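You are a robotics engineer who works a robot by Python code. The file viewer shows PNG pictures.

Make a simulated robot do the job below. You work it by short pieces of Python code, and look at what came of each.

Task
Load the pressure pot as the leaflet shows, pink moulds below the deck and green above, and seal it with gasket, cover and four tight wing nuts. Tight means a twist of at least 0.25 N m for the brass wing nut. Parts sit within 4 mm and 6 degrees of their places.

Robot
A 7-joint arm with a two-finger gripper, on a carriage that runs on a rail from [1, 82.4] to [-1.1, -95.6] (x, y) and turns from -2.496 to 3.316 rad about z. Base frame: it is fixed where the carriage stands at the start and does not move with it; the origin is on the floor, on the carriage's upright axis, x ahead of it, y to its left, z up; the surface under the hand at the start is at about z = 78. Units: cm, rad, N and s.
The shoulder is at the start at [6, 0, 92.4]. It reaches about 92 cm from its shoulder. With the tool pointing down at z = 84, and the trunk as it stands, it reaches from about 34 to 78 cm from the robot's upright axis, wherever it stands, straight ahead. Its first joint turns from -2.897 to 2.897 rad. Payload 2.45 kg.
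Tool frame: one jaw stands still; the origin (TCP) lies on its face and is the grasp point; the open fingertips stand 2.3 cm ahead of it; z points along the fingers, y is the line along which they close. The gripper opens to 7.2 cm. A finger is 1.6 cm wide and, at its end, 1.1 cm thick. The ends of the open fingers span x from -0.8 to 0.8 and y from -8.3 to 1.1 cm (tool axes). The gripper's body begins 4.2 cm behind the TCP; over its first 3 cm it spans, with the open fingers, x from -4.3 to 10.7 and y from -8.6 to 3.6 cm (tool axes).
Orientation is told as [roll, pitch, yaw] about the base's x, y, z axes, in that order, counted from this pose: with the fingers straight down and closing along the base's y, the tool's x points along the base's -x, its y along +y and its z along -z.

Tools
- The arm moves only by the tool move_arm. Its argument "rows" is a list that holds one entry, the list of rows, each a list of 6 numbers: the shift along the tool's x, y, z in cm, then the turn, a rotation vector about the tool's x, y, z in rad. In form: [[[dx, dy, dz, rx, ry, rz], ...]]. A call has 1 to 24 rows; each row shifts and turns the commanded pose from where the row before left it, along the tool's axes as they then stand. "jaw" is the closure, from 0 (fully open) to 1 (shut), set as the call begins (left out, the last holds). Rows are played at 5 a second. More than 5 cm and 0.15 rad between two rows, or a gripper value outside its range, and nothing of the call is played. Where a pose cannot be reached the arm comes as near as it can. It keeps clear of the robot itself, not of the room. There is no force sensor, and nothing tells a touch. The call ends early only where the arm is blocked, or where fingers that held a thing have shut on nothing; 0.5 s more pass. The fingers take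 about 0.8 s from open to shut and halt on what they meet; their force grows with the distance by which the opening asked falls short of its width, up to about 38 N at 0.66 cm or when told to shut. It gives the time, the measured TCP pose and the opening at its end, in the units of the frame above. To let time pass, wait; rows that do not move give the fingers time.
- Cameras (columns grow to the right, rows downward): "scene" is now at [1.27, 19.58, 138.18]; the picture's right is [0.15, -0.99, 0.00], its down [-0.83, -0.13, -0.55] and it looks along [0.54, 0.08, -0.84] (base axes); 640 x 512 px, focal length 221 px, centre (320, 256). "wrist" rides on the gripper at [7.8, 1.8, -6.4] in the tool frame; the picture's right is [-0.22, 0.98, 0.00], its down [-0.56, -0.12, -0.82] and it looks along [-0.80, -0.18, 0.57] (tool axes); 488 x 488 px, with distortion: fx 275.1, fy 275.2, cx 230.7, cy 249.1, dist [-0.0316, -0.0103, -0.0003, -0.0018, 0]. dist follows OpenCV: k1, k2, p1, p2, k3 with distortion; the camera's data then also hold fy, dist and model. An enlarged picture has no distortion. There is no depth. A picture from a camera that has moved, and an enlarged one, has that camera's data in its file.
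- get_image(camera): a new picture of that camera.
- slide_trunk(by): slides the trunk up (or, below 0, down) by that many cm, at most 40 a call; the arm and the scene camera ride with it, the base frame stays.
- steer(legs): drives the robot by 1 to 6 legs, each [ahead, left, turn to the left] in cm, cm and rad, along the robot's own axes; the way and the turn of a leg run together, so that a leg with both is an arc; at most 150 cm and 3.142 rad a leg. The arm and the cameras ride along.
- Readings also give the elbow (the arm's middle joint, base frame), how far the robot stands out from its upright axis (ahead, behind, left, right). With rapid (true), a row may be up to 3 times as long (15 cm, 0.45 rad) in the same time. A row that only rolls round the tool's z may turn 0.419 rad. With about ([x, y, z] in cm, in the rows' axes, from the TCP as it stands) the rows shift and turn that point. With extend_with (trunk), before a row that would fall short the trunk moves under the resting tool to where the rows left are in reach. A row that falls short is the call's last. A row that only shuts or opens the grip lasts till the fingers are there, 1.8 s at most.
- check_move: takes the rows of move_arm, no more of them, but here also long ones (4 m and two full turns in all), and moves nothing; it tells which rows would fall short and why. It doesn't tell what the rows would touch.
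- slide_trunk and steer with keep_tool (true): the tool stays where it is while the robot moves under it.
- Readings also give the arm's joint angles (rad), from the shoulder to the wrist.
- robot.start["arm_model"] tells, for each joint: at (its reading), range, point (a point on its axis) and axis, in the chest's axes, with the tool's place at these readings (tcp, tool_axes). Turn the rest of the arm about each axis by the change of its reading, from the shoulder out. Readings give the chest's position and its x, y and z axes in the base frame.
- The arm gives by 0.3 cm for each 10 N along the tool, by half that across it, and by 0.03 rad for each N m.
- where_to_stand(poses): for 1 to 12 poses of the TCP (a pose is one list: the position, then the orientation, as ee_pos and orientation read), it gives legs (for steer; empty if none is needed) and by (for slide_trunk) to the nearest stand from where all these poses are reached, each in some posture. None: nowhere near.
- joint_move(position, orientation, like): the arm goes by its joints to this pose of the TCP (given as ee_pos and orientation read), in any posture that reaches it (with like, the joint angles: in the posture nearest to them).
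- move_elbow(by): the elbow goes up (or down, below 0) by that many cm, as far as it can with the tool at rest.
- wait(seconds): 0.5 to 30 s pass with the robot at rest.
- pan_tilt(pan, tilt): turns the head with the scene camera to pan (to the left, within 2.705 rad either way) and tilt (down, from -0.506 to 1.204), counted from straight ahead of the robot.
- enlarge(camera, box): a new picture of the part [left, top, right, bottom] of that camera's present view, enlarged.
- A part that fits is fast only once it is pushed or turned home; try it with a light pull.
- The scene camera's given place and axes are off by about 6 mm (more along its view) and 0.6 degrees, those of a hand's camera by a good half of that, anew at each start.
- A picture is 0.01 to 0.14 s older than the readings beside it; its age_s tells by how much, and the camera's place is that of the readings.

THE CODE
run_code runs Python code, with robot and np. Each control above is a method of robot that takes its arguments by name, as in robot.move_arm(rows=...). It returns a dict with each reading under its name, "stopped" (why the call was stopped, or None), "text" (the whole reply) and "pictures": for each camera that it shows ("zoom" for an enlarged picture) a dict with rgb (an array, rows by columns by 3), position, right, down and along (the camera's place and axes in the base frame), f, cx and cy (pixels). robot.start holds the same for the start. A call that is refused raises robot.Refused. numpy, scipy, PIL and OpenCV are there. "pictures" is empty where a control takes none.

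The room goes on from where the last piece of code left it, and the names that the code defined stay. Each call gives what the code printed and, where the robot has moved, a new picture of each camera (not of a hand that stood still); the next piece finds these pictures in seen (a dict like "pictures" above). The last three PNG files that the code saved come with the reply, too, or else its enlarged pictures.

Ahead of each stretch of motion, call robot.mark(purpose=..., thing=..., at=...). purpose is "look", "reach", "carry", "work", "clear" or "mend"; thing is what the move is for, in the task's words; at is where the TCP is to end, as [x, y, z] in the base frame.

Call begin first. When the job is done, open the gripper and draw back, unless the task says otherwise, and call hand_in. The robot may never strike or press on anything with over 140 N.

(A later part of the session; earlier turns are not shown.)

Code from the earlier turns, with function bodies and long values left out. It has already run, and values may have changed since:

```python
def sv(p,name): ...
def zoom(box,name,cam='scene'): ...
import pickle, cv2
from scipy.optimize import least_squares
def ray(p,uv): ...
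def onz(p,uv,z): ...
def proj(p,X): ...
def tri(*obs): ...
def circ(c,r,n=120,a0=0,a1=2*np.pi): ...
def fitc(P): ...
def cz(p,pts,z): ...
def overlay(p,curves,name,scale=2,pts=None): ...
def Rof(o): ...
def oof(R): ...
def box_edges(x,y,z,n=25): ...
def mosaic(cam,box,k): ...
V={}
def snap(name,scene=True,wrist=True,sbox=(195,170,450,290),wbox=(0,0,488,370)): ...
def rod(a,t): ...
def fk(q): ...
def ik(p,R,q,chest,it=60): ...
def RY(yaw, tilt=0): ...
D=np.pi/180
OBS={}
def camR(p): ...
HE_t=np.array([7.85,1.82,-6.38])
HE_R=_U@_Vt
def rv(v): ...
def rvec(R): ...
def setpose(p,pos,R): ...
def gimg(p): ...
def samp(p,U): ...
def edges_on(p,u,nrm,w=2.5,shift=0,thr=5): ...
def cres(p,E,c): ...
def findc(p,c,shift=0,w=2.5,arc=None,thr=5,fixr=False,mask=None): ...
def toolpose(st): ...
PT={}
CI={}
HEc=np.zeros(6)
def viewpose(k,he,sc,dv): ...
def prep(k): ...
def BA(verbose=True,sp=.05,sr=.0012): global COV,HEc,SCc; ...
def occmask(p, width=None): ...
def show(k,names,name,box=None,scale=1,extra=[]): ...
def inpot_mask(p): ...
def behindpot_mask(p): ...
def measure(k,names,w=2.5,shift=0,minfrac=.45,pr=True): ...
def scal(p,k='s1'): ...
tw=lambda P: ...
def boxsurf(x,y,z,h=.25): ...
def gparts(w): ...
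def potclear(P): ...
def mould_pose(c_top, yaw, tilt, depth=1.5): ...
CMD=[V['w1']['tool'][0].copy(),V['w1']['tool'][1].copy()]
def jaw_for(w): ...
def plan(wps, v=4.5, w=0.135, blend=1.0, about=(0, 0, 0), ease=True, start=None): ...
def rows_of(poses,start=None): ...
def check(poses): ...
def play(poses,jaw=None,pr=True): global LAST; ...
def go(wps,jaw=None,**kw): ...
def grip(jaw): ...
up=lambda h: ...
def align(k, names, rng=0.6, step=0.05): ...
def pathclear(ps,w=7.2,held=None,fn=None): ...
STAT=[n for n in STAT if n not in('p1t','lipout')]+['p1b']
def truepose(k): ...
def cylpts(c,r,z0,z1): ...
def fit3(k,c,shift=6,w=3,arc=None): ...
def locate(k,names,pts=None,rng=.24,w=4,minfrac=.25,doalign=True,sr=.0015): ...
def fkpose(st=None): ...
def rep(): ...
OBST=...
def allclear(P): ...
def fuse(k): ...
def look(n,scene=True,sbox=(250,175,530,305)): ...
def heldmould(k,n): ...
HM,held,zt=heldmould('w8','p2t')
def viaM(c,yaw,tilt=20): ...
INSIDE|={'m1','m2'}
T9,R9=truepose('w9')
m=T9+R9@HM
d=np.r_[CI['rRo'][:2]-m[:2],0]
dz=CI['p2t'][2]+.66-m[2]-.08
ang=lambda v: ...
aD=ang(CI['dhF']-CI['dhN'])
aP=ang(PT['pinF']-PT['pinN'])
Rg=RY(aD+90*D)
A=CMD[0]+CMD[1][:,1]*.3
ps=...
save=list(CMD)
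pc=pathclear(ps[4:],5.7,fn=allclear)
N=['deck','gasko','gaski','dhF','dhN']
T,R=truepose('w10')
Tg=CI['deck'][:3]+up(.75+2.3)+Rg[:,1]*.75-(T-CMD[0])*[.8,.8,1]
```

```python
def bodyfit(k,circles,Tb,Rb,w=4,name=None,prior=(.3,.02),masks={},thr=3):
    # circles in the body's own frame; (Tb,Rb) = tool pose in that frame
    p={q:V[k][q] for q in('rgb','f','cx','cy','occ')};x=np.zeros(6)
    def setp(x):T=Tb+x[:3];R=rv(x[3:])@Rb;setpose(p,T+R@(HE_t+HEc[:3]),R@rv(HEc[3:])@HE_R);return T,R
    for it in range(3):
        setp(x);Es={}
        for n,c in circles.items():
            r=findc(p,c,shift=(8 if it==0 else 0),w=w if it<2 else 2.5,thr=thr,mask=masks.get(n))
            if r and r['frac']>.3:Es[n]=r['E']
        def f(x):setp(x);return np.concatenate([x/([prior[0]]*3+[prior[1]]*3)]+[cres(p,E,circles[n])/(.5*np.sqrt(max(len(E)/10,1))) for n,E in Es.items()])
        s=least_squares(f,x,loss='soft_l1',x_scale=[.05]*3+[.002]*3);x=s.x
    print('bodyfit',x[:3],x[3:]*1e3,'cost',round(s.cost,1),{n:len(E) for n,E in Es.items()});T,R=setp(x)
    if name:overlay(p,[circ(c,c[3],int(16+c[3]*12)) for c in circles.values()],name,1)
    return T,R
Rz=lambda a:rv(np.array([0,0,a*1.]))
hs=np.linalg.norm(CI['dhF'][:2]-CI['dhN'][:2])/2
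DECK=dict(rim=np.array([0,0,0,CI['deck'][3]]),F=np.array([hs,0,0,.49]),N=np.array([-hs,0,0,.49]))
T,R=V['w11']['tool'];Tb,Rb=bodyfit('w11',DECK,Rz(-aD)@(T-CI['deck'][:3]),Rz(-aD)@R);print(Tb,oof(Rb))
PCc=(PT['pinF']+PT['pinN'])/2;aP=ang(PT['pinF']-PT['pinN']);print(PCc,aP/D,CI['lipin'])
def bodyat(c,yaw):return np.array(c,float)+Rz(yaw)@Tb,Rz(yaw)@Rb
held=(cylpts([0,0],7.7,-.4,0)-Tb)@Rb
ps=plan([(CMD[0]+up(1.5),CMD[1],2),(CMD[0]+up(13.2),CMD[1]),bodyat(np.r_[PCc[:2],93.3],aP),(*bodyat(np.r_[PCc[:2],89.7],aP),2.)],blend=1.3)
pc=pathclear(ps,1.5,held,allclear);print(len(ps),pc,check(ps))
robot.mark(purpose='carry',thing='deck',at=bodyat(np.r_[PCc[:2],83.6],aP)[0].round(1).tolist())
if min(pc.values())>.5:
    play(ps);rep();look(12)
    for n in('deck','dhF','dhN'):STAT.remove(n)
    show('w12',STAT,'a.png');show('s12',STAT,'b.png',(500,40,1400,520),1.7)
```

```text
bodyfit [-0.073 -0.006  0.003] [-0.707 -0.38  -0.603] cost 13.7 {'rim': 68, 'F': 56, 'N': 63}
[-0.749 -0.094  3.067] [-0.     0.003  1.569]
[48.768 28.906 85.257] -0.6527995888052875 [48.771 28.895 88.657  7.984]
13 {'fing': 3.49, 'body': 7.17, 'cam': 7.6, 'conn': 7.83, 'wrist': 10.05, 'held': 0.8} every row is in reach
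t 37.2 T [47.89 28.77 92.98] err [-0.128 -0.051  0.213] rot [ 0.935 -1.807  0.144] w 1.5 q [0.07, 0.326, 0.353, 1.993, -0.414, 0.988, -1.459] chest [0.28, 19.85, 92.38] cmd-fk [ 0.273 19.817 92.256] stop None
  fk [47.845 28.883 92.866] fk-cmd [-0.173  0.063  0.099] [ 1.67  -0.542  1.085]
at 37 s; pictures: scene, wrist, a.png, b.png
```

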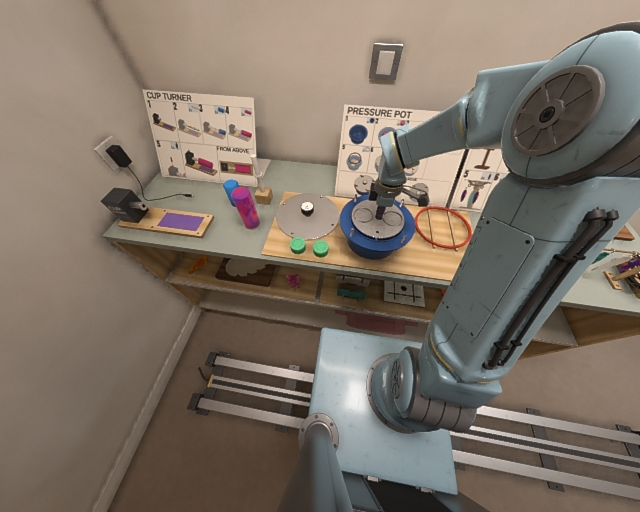

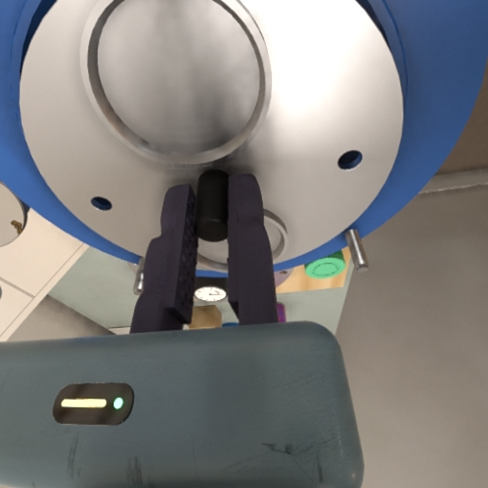

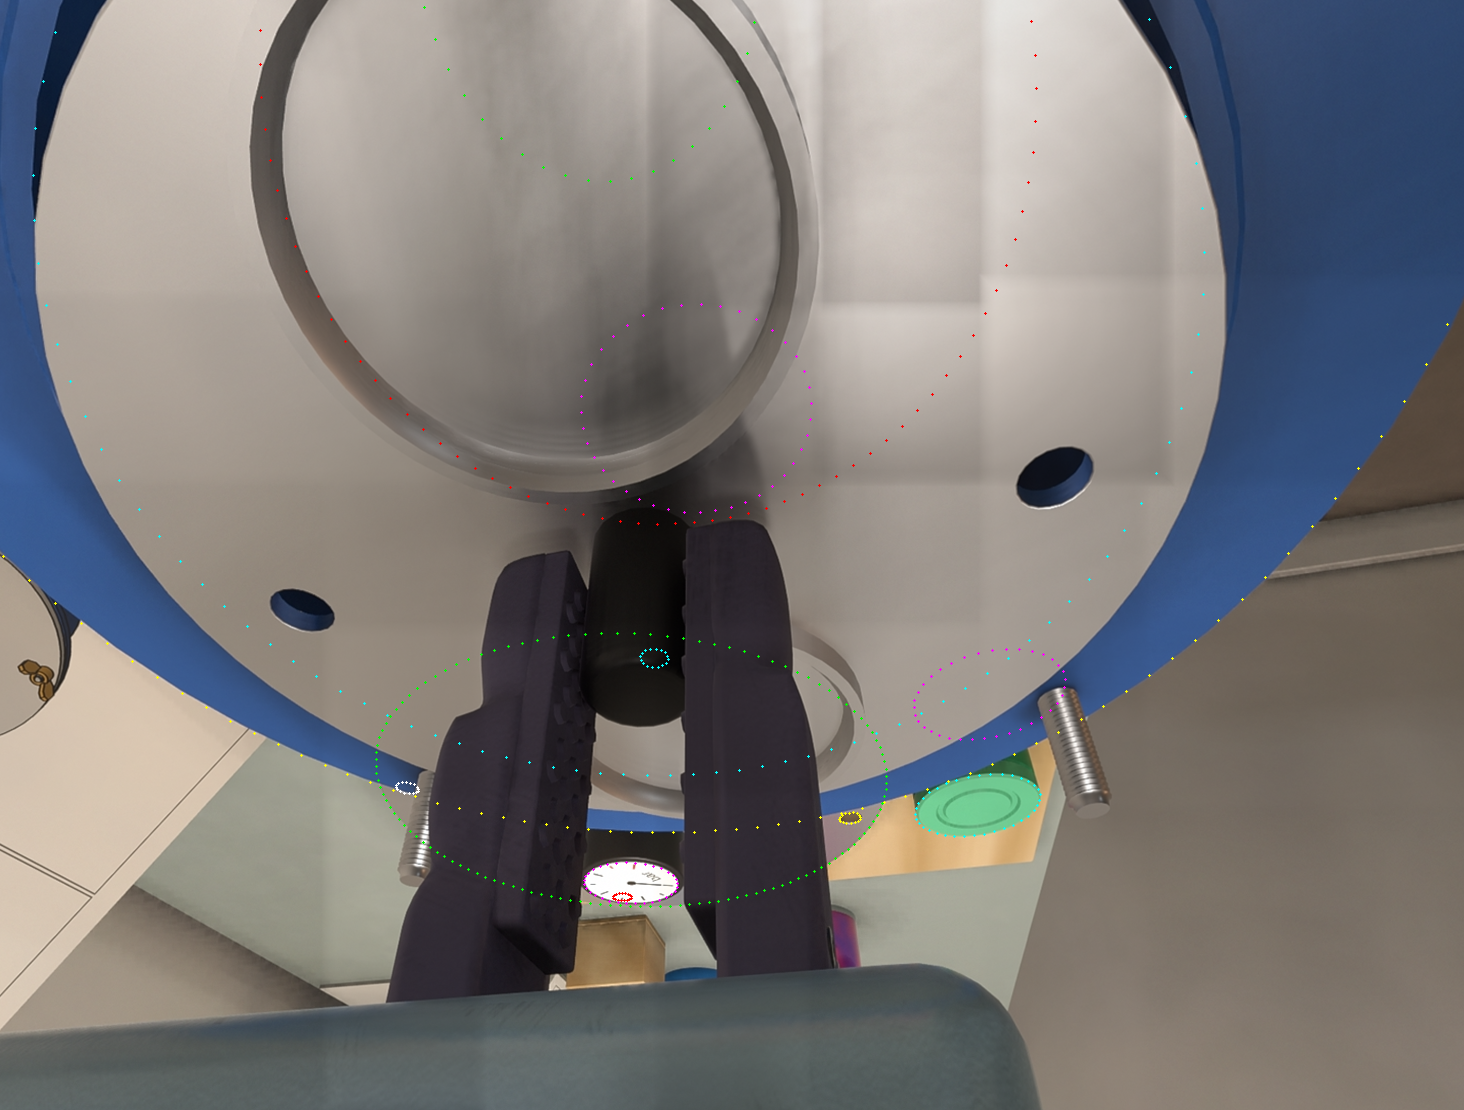

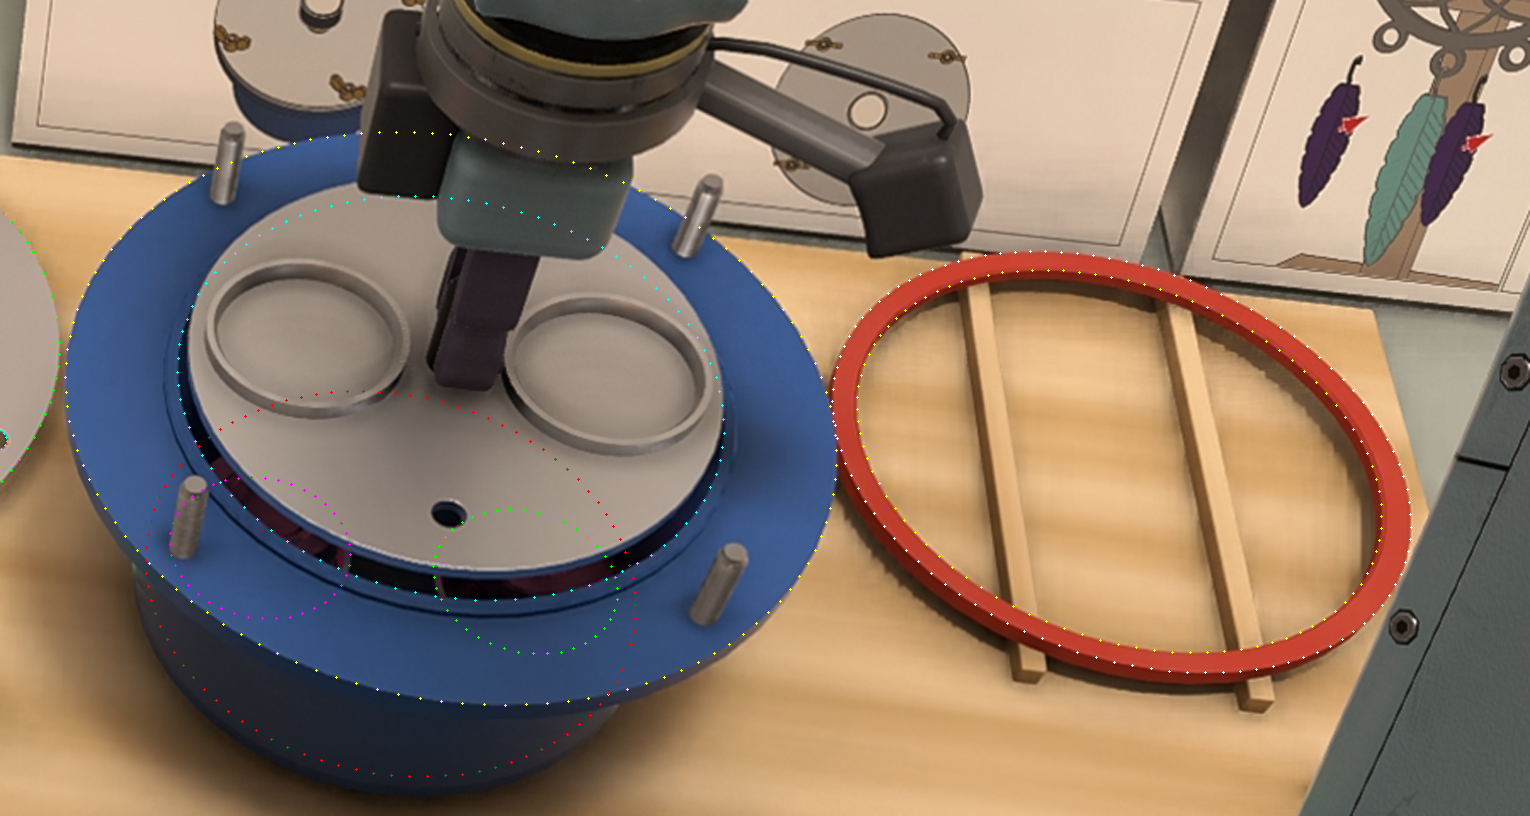

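```python
def addocc(k,P):
    p=V[k];m=p['occ'].astype(np.uint8);P=P[(P-p['position'])@p['along']>1];cv2.fillConvexPoly(m,cv2.convexHull(proj(p,P).astype(np.int32)),1);p['occ']=m>0
Tb,Rb=bodyfit('w12',DECK,Tb,Rb)
T,R=V['w12']['tool'];addocc('w12',((cylpts([0,0],7.78,-.4,0)-Tb)@Rb)@R.T+T)
T,R=locate('w12',['flange','lipin','g1t','dial'],w=3,rng=.16)
def bodypose(T,R):Rw=R@Rb.T;return T-Rw@Tb,rvec(Rw)
REF=None
def setref(k):
    global REF
    T,R=truepose(k);Tf,Rf=fkpose(V[k]['st']);REF=(T-Tf,R@Rf.T)
def est():Tf,Rf=fkpose();return Tf+REF[0],REF[1]@Rf
setref('w12');c,r=bodypose(T,R);print('deck',c,r/D,'target',PCc,aP/D,'scene',fit3('s12',np.r_[c,7.695],2,2))
d=np.r_[PCc[:2]-c[:2],0]*.8;A=CMD[0].copy()
go([(A+d+up(-.6),CMD[1],.7),(A+d+up(85.95-c[2]),CMD[1],1.2)]);rep()
c,r=bodypose(*est());print('deck',c,r/D)
```

```text
bodyfit [ 0.005  0.004 -0.003] [-0.081 -0.203  0.027] cost 7.1 {'rim': 68, 'F': 56, 'N': 65}
w12 align [0.06 0.06 0.  ] 7.64
w12 flange:0.91 dial:1.00
w12 dv [0.044 0.02  0.014] [ 0.645 -0.392  0.254] cost 2.2 true [47.892 28.902 92.883] true-cmd [-0.127  0.081  0.116] [ 1.989 -1.615  1.429]
deck [48.64  28.991 89.82 ] [ 0.119 -0.08  -0.572] target [48.768 28.906 85.257] -0.6527995888052875 scene (array([48.607, 29.003, 89.82 ,  7.703]), np.float64(0.83), np.float64(0.83))
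t 38.4 T [48.15 28.6  89.09] err [ 0.03  -0.153  0.194] rot [ 0.935 -1.807  0.144] w 1.5 q [0.058, 0.389, 0.335, 2.039, -0.415, 0.862, -1.393] chest [0.3, 19.86, 92.38] cmd-fk [ 0.187 20.019 92.223] stop None
  fk [48.033 28.614 89.029] fk-cmd [-0.087 -0.139  0.132] [ 1.719 -1.486 -0.381]
deck [48.832 28.721 85.984] [ 0.122 -0.134 -0.656]
at 38 s; pictures: scene, wrist
```

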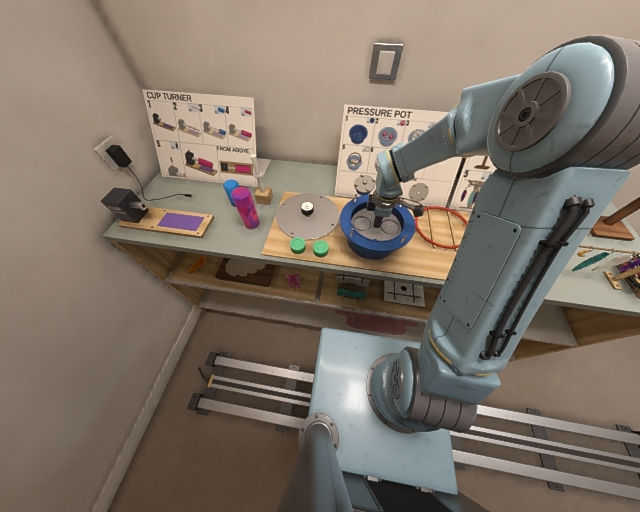

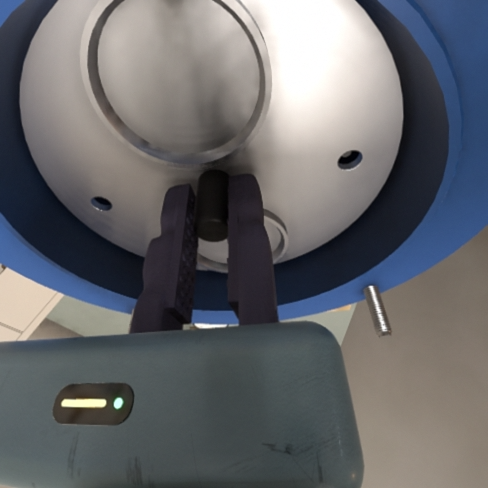

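```python
look(13,scene=False)
T,R=V['w13']['tool'];addocc('w13',((cylpts([0,0],7.78,-.4,0)-Tb)@Rb)@R.T+T)
T,R=locate('w13',['flange','lipin'],w=3,rng=.16);setref('w13');c,r=bodypose(T,R);print('deck',c,r/D)
show('w13',['flange','lipin'],'a.png',extra=[circ(PT['pinF'],.17,12),circ(PT['pinN'],.17,12)]+[circ(PT[n],.3,12) for n in('sNL','sFL')])
```

```text
w13 align [ 0.02  0.1  -0.04] 7.72
w13 flange:1.00 lipin:0.87
w13 dv [ 0.026  0.1   -0.042] [-0.103 -0.061  0.018] cost 3.0 true [48.052 28.713 88.985] true-cmd [-0.068 -0.04   0.089] [ 0.664 -1.442  0.847]
deck [48.8   28.798 85.923] [ 0.043 -0.071 -0.606]
at 38 s; pictures: a.png
```

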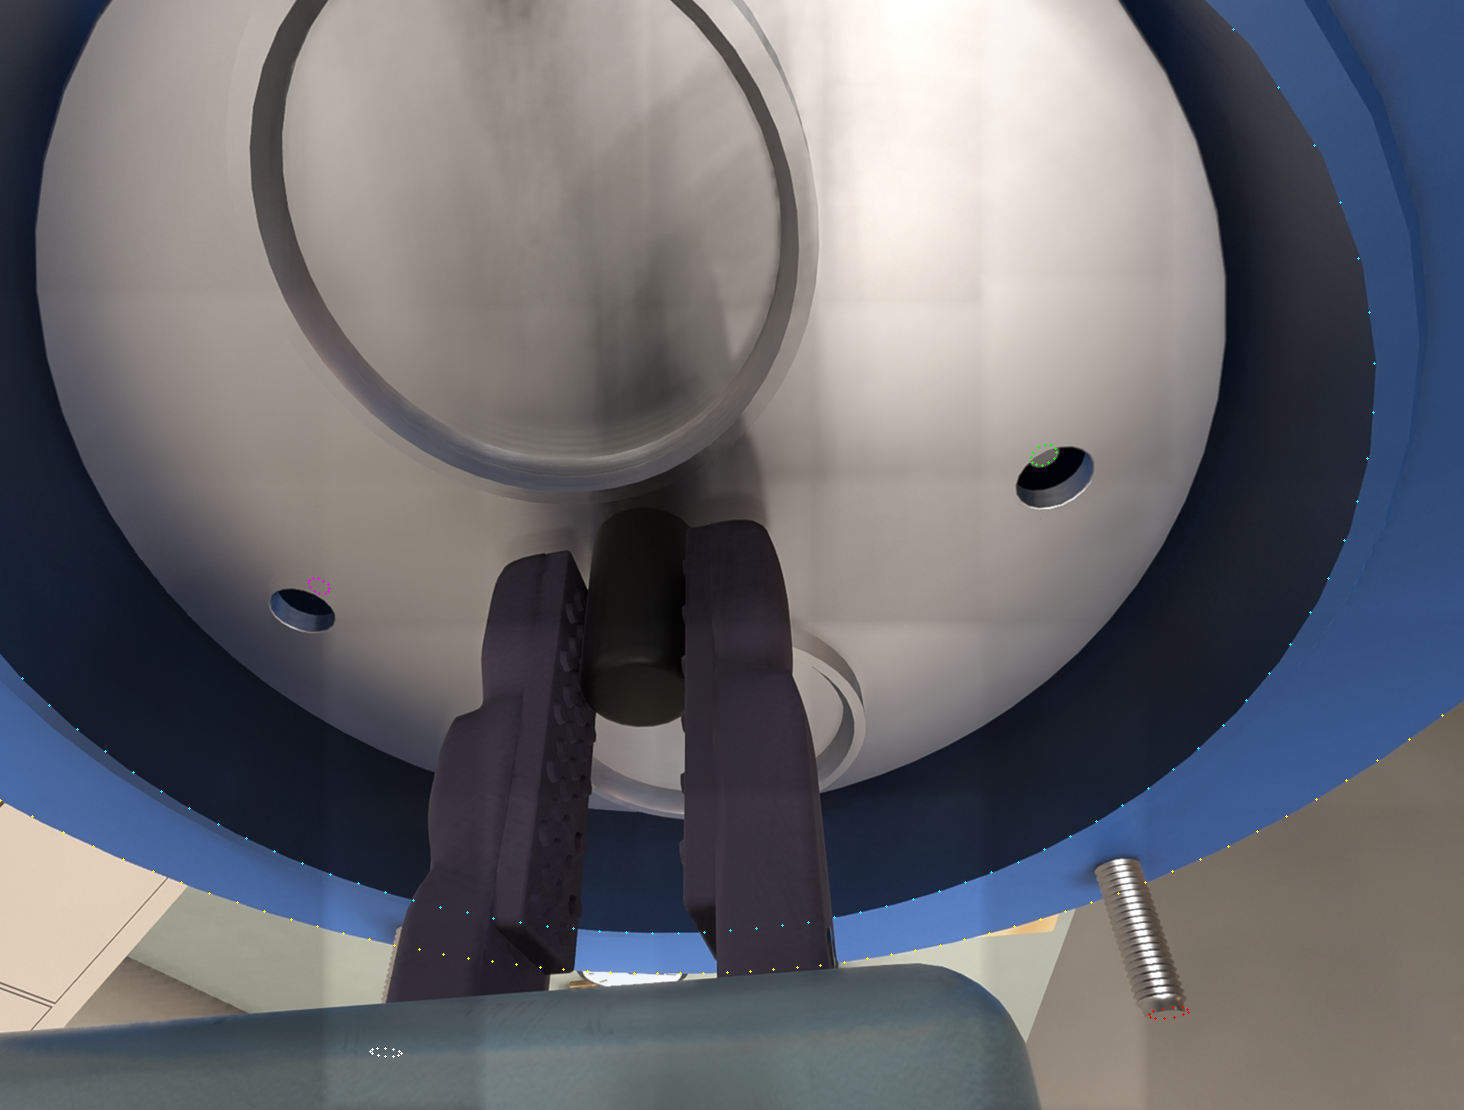

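```python
A=CMD[0].copy();d=np.array([-.02,.1,0])
go([(A+d+up(-.3),CMD[1],.4),(A+d+up(83.45-c[2]),CMD[1],.7)]);rep()
c,r=bodypose(*est());print('deck',c,r/D,PT['shF'])
look(14);sv(V['w14'],'a.png');show('s14',STAT,'b.png',(500,60,1020,480),2,extra=[circ(np.r_[PCc[:2],83.62],7.7)])
```

```text
t 39.6 T [48.16 28.74 86.8 ] err [ 0.06  -0.113  0.376] rot [ 0.935 -1.807  0.144] w 1.5 q [0.04, 0.431, 0.321, 2.059, -0.421, 0.791, -1.346] chest [0.26, 19.85, 92.38] cmd-fk [ 0.072 19.914 92.024] stop None
  fk [48.128 28.819 86.754] fk-cmd [ 0.028 -0.034  0.331] [ 1.35  -1.979  0.544]
deck [48.897 29.002 83.648] [ 0.022 -0.099 -0.553] [54.583 28.828 83.224]
at 40 s; pictures: scene, wrist, a.png, b.png
```

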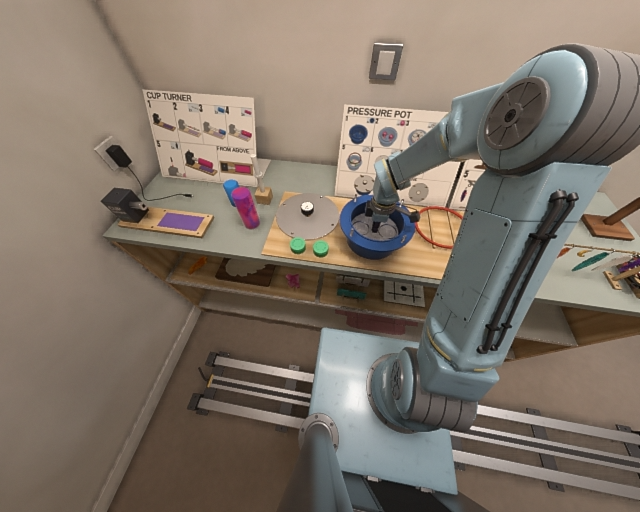

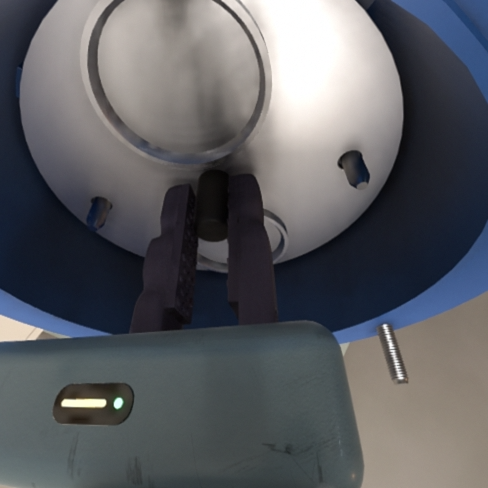

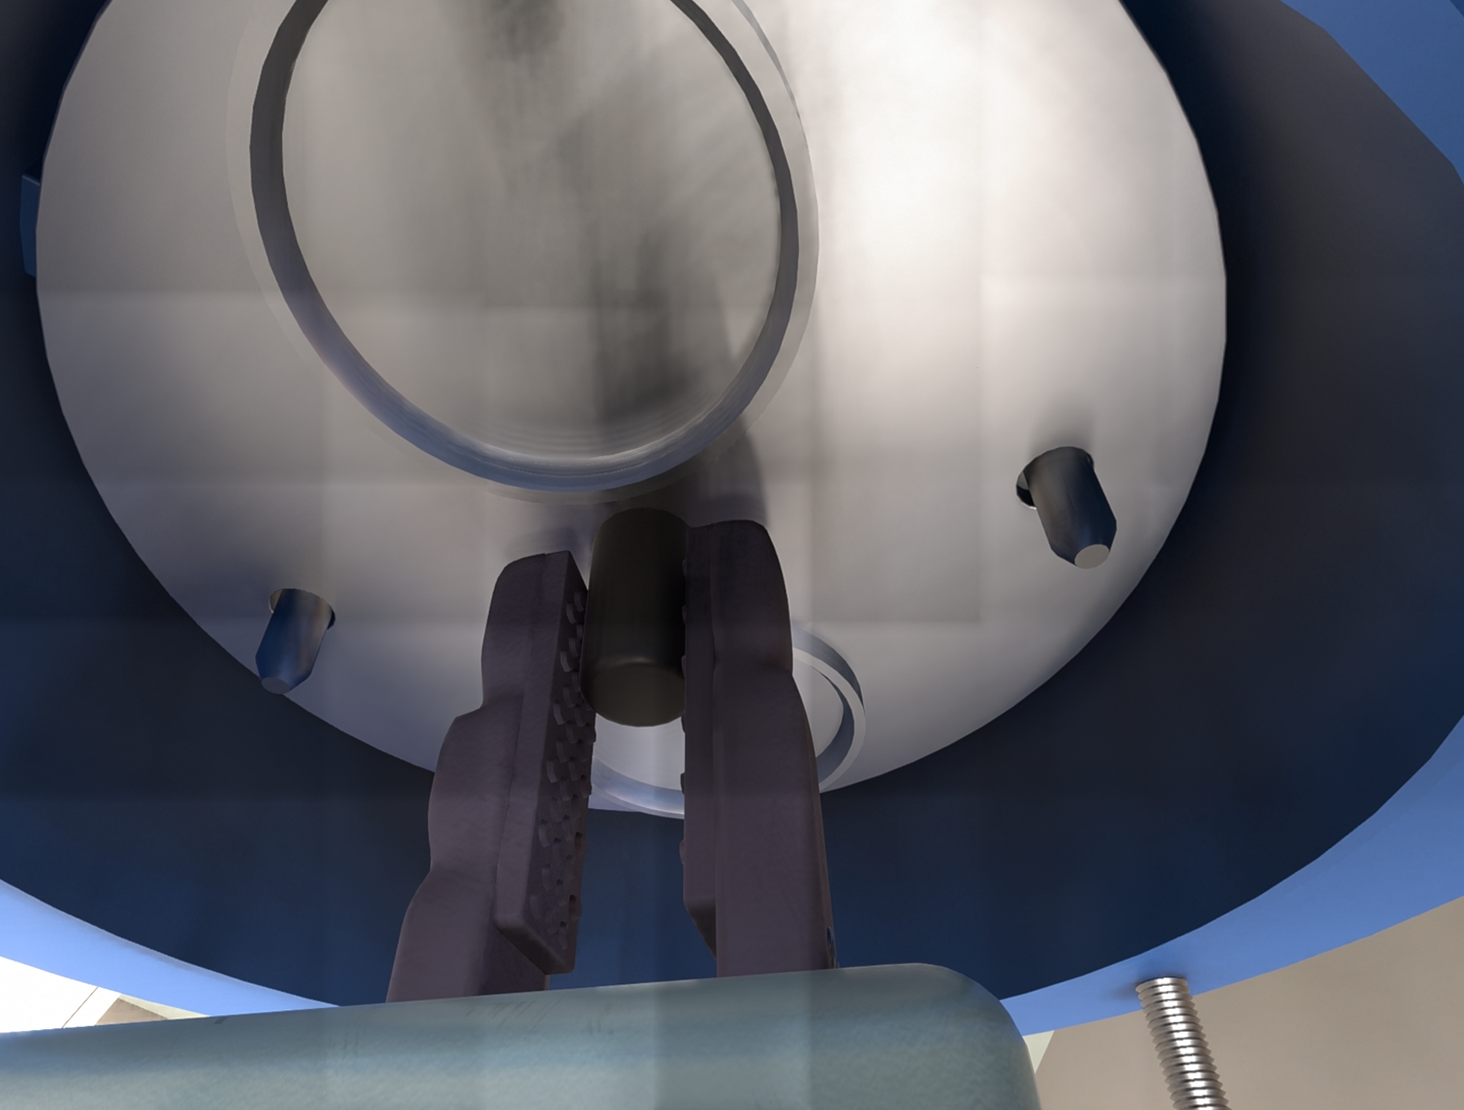

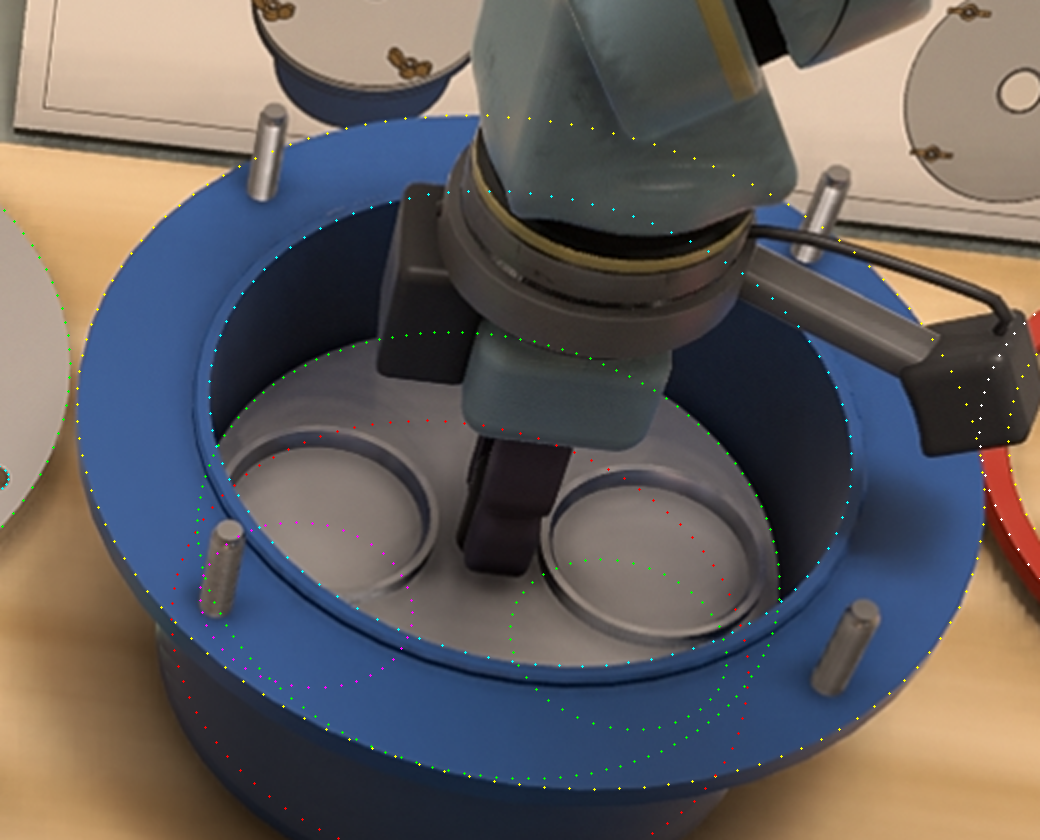

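```python
T,R=locate('w14',['lipin'],dict(pinN=(1092,556),pinF=(275,685)),w=3,rng=.16);cD,rD=bodypose(T,R);print('deck',cD,rD/D)
robot.mark(purpose='clear',thing='deck',at=[47.8,28.8,95])
grip(jaw_for(3.0));rep()
for n in('rLo','rRo','floor'):STAT.remove(n)
CI['dL']=np.r_[cD+Rz(rD[2])@[0,4.3,.5],2.96];CI['dR']=np.r_[cD+Rz(rD[2])@[0,-4.3,.5],2.96];CI['deck2']=np.r_[cD,7.695];INSIDE|={'dL','dR','deck2'};STAT+=['dL','dR','deck2']
OBST.pop('g1')
Tg,Rg=mould_pose(CI['g1t'][:3],72*D,0)
print({k:round(float(allclear(P@Rg.T+Tg).min()),2) for k,P in gparts(6.5).items()})
for n in('dL','dR'):
    for y in(75,82,90):
        T_,R_=mould_pose(CI[n][:3]+up(2.05),y*D,0);print(n,y,{k:round(float(allclear(P@R_.T+T_).min()),2) for k,P in gparts(5.7).items()})
A=CMD[0]+CMD[1][:,1]*.35
ps=plan([(A+up(.6),CMD[1],1.),(A+up(8.5),CMD[1]),(np.r_[Tg[:2]+Rg[:2,1]*.7,94.6],Rg),(Tg+Rg[:,1]*.7+up(4.5),Rg)],blend=1.3)
print(len(ps),pathclear(ps,3,fn=allclear),check(ps))
```

```text
w14 align [-0.04 -0.06 -0.02] 8.66
w14 lipin:0.96
{'pinN': array([-0.411,  0.05 ]), 'pinF': array([0.177, 0.225])}
w14 dv [-0.033  0.027 -0.031] [0.397 0.679 0.054] cost 1.7 true [48.088 28.858 86.7  ] true-cmd [-0.012  0.005  0.276] [ 0.977 -1.047  0.667]
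deck [48.835 28.944 83.637] [ 0.061 -0.048 -0.616]
t 40.2 T [48.07 28.83 86.61] err [-0.03  -0.023  0.186] rot [-4.025  1.261 -1.866] w 3.0 q [0.035, 0.436, 0.318, 2.059, -0.426, 0.792, -1.339] chest [0.26, 19.85, 92.38] cmd-fk [ 0.113 19.88  92.246] stop None
  fk [48.087 28.853 86.533] fk-cmd [-0.013 -0.     0.109] [-2.763  2.614 -0.788]
{'fing': 2.45, 'body': 1.68, 'cam': 4.47, 'conn': 5.47, 'wrist': 4.11}
dL 75 {'fing': 0.81, 'body': 1.71, 'cam': 3.16, 'conn': 2.65, 'wrist': 3.06}
dL 82 {'fing': 1.09, 'body': 1.54, 'cam': 3.01, 'conn': 2.3, 'wrist': 3.08}
dL 90 {'fing': 0.86, 'body': 1.45, 'cam': 2.8, 'conn': 1.98, 'wrist': 3.12}
dR 75 {'fing': 0.3, 'body': 2.0, 'cam': 3.44, 'conn': 4.69, 'wrist': 3.26}
dR 82 {'fing': 0.6, 'body': 1.76, 'cam': 4.21, 'conn': 4.32, 'wrist': 3.18}
dR 90 {'fing': 0.98, 'body': 1.42, 'cam': 4.57, 'conn': 3.94, 'wrist': 3.11}
10 {'fing': 1.47, 'body': 2.34, 'cam': 3.02, 'conn': 3.72, 'wrist': 5.58} every row is in reach
at 40 s; pictures: scene, wrist
```

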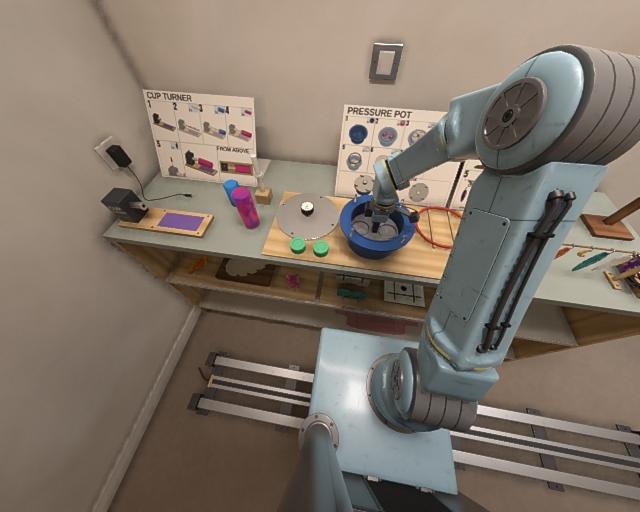

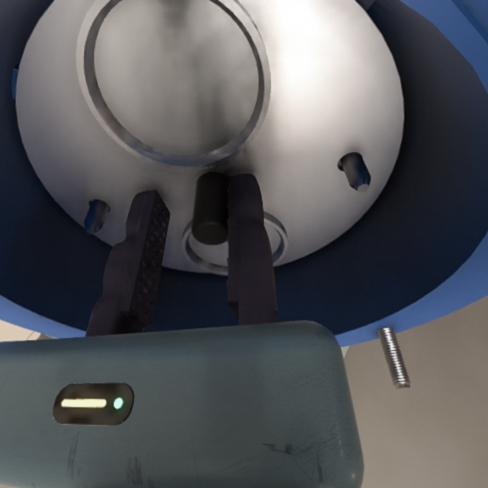

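```python
go([(A+up(.6),CMD[1],1.),(A+up(5.5),CMD[1])])
ps=plan([(A+[-1.5,3,8.6],RY(86*D)),(np.r_[Tg[:2]+Rg[:2,1]*.7,94.6],Rg),(Tg+Rg[:,1]*.7+up(4),Rg)],blend=1.3)
pc=pathclear(ps,6.5,fn=allclear);print(len(ps),pc)
if min(pc.values())>.8:
    robot.mark(purpose='reach',thing='green mould',at=Tg.round(1).tolist())
    play(ps,jaw=jaw_for(6.5));rep();look(15);show('w15',STAT,'a.png');show('s15',STAT,'b.png',(60,60,1020,520),1.5)
```

```text
t 41.3 T [47.8  28.93 92.2 ] err [0.05  0.072 0.276] rot [-5.078 -2.729  0.155] w 3.0 q [0.063, 0.335, 0.351, 2.007, -0.419, 0.963, -1.436] chest [0.29, 19.85, 92.37] cmd-fk [ 0.147 19.756 92.157] stop None
8 {'fing': 1.59, 'body': 3.1, 'cam': 6.15, 'conn': 7.12, 'wrist': 6.15}
t 43.4 T [37.98 46.26 86.44] err [-0.215  0.284  0.081] rot [-5.629 -7.636  1.376] w 6.46 q [-0.403, 0.415, 0.368, 2.114, -0.45, 0.759, -0.511] chest [0.26, 19.85, 92.38] cmd-fk [ 0.338 19.574 92.329] stop None
  fk [37.957 46.283 86.384] fk-cmd [-0.238  0.306  0.026] [-5.089 -4.244 -0.82 ]
at 43 s; pictures: scene, wrist, a.png, b.png
```

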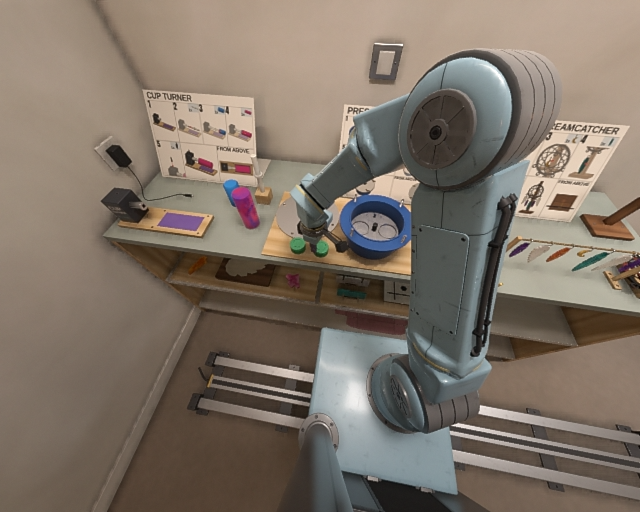

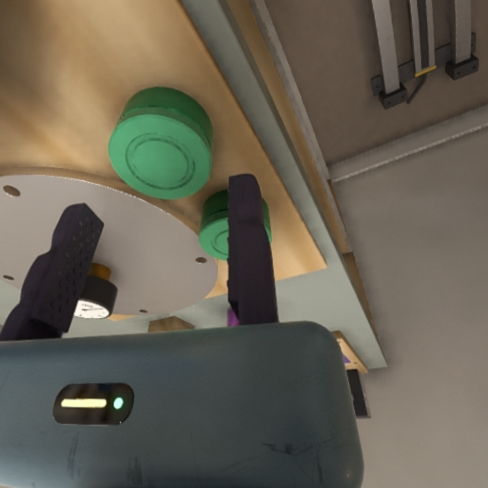

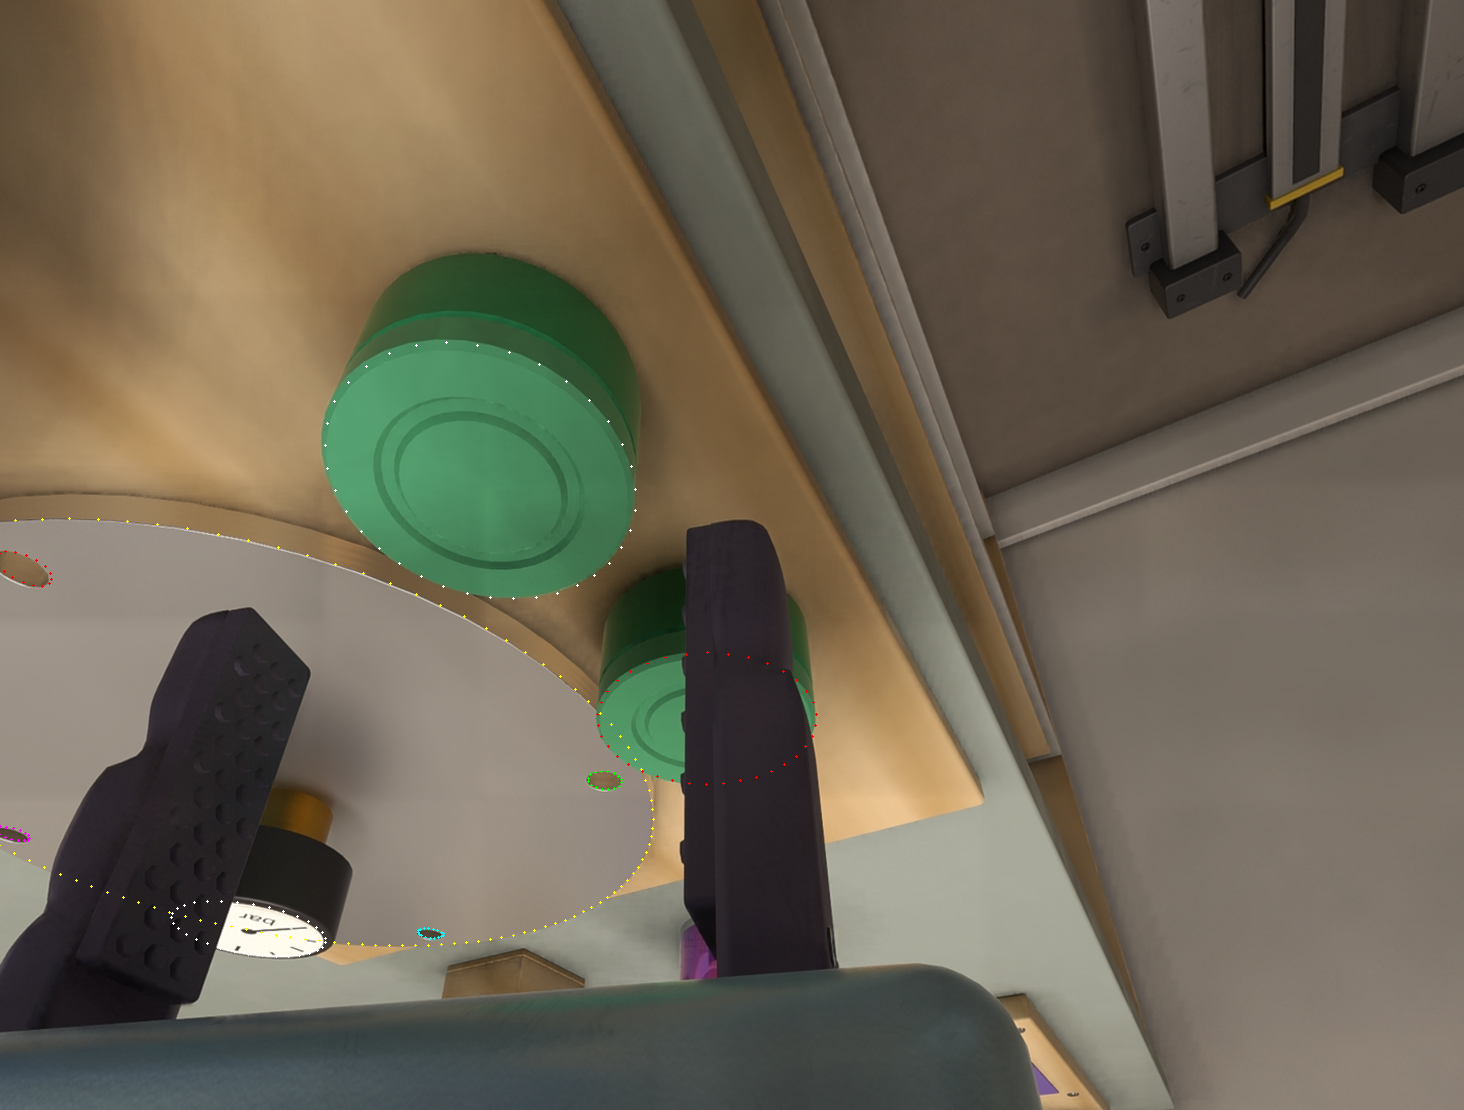

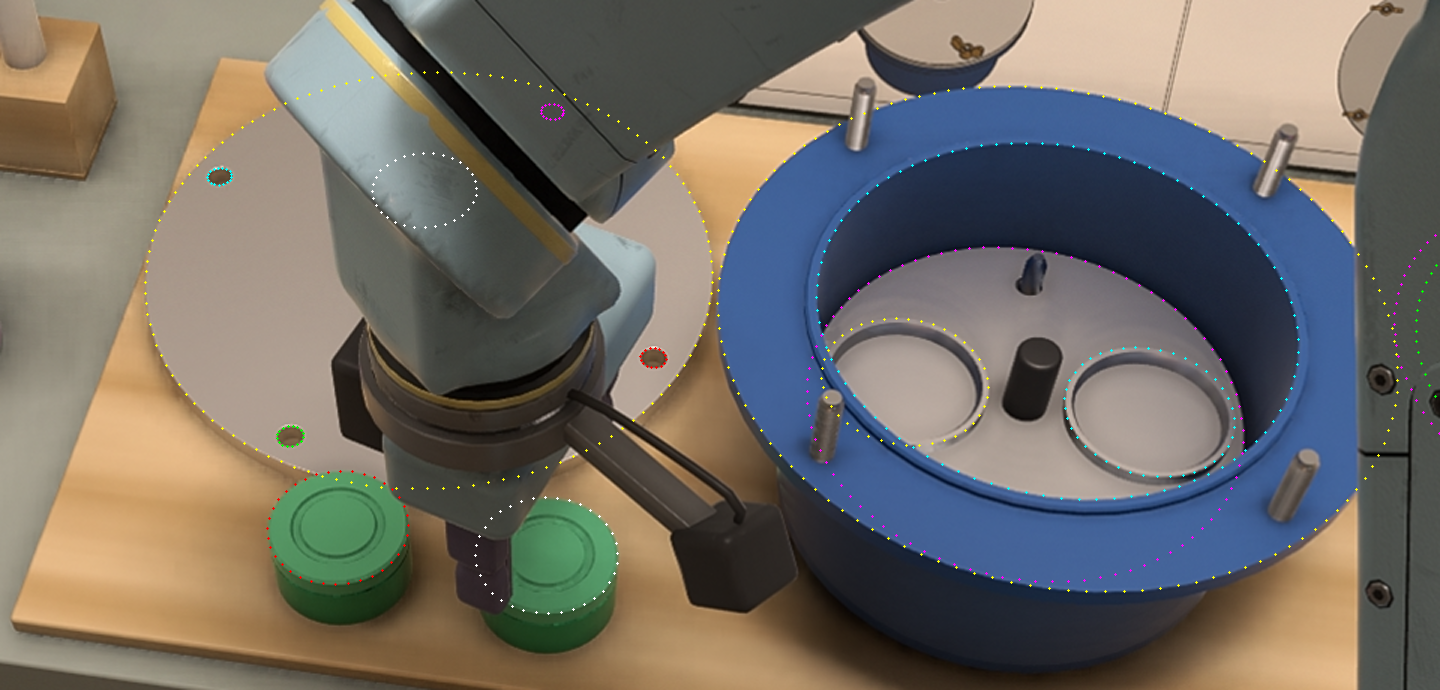

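```python
T,R=locate('w15',['g1t','g2t','cover','ch3','ch1','ch4'],w=3,rng=.16)
CMD[0]=CMD[0]+.35*(T-CMD[0])+[0,0,.08];CMD[1]=rv(.4*rvec(R@CMD[1].T))@CMD[1]
Tg,Rg=mould_pose(CI['g1t'][:3],72*D,0)
go([(Tg+Rg[:,1]*.55+up(1.5),Rg,2.),(Tg-Rg[:,1]*.03,Rg,1.1)]);rep()
grip(jaw_for(4.3));rep()
look(16,scene=False);HM,held,zt=heldmould('w16','g1t');print(HM)
print(fit3('s15',CI['dR'],2,2),fit3('s15',CI['dL'],2,2),CI['dR'],CI['dL'])
```

```text
w15 align [ 0.02  0.08 -0.06] 6.09
w15 g1t:0.97 g2t:1.00 cover:0.79 ch3:1.00 ch1:0.96 ch4:0.92
w15 dv [ 0.009  0.069 -0.017] [-0.397  2.001 -1.406] cost 16.9 true [37.976 46.358 86.373] true-cmd [-0.219  0.381  0.015] [-5.753 -4.134 -0.497]
t 44.5 T [39.09 45.52 82.4 ] err [ 0.2   -0.231  0.041] rot [-5.018 -5.729 -0.627] w 6.46 q [-0.414, 0.501, 0.325, 2.135, -0.475, 0.637, -0.456] chest [0.28, 19.86, 92.38] cmd-fk [ 0.025 20.005 92.422] stop None
  fk [38.964 45.625 82.291] fk-cmd [ 0.075 -0.125 -0.067] [-4.654 -4.052  2.199]
t 45.4 T [39.1  45.51 82.4 ] err [ 0.21  -0.241  0.041] rot [-1.594  1.568  1.362] w 4.83 q [-0.405, 0.503, 0.332, 2.135, -0.468, 0.639, -0.464] chest [0.28, 19.85, 92.38] cmd-fk [ 0.06  20.061 92.467] stop None
  fk [38.93  45.57  82.246] fk-cmd [ 0.04  -0.181 -0.112] [-1.495  3.333  0.366]
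(array([41.288, 44.923, 81.559,  2.517]), np.float64(0.91), np.float64(0.5))
[-0.1   -2.412  0.702]
(array([48.801, 24.623, 84.137,  2.951]), np.float64(0.99), np.float64(0.99)) (array([48.734, 33.337, 84.137,  2.913]), np.float64(0.53), np.float64(0.53)) [48.789 24.644 84.137  2.96 ] [48.882 33.244 84.137  2.96 ]
at 45 s; pictures: scene, wrist, 365_zoom.png, 366_zoom.png, 367_zoom.png
```

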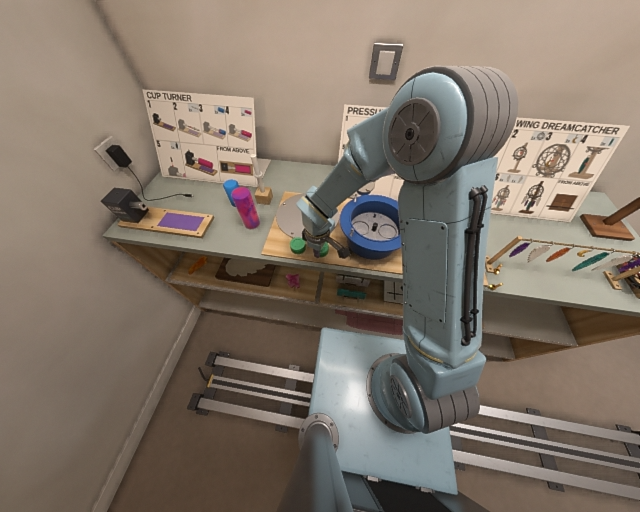

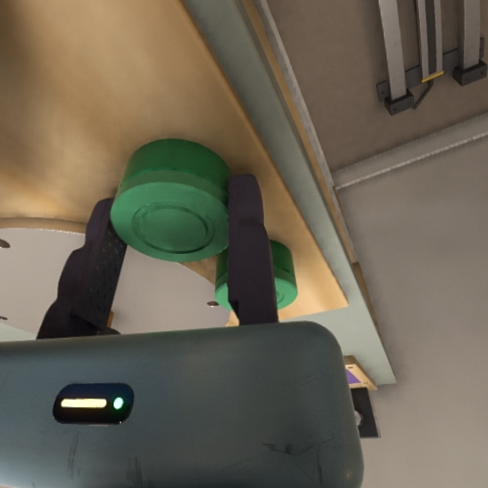

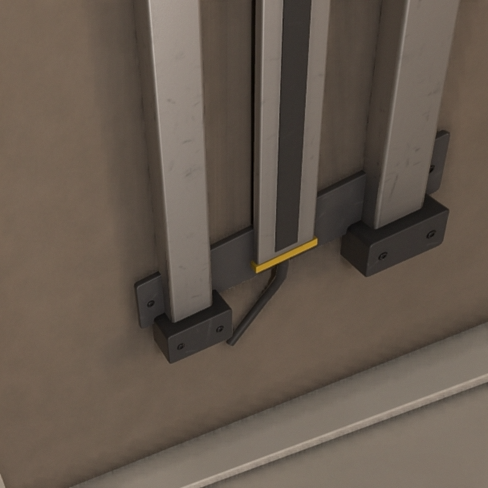

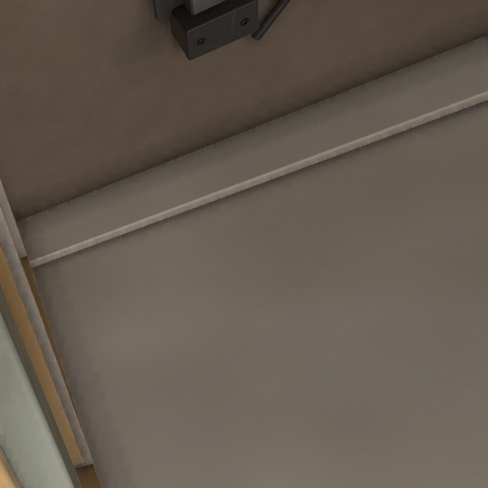

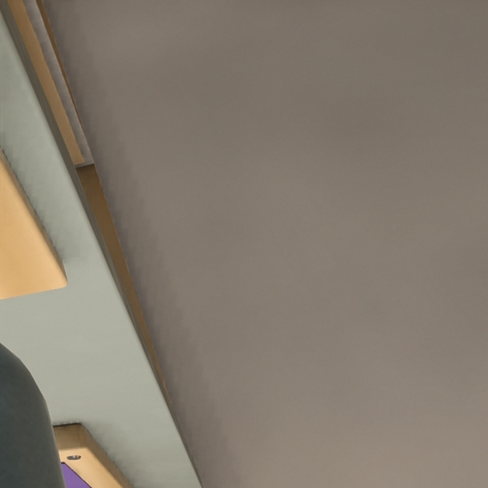

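```python
CMD[0]=CMD[0]+[.04,-.1,-.05]
OBST['handle']=(cD[0],cD[1],.8,86.5)
Rp=RY(90*D);ztop=cD[2]+2.56;Tp=np.r_[CI['dR'][:2],ztop]-Rp@HM
ps=plan([viaM([41.3,44.9,95.2],74,0),viaM(np.r_[CI['dR'][:2],95.2],90,0),(Tp+up(4),Rp,3.5),(Tp+up(1.5),Rp,1.5)],blend=1.3)
pc=pathclear(ps,4.85,held,allclear);print(len(ps),pc,check(ps))
robot.mark(purpose='carry',thing='green mould',at=Tp.round(1).tolist())
if min(pc.values())>.5:
    play(ps);rep();look(17);STAT.remove('g1t')
    T,R=V['w17']['tool'];addocc('w17',(held*1.0)@R.T+T)
    T,R=locate('w17',['lipin','flange','deck2'],w=3,rng=.16);setref('w17');m=T+R@HM;print('mould',m,CI['dR'])
    show('w17',STAT,'a.png',extra=[circ(m,2.5,40)]);show('s17',STAT,'b.png',(500,60,1020,480),2,extra=[circ(m,2.5,40)])
```

```text
13 {'fing': 1.39, 'body': 1.55, 'cam': 4.34, 'conn': 5.13, 'wrist': 4.13, 'held': 1.0} every row is in reach
t 48.3 T [46.4  24.53 88.51] err [ 0.022 -0.014  0.111] rot [-5.001  0.994  2.201] w 4.83 q [0.129, 0.353, 0.307, 2.121, -0.382, 0.806, -1.492] chest [0.28, 19.85, 92.38] cmd-fk [ 0.193 19.816 92.338] stop None
  fk [46.285 24.608 88.416] fk-cmd [-0.093  0.064  0.017] [-4.961  2.686  1.262]
w17 align [0.04 0.08 0.02] 5.51
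w17 lipin:0.95 flange:0.74 deck2:0.98
w17 dv [0.038 0.068 0.019] [ 0.538 -0.527  0.063] cost 17.6 true [46.367 24.677 88.469] true-cmd [-0.011  0.133  0.07 ] [-4.876  0.391  2.011]
mould [48.778 24.778 87.765] [48.789 24.644 84.137  2.96 ]
at 48 s; pictures: scene, wrist, a.png, b.png
```

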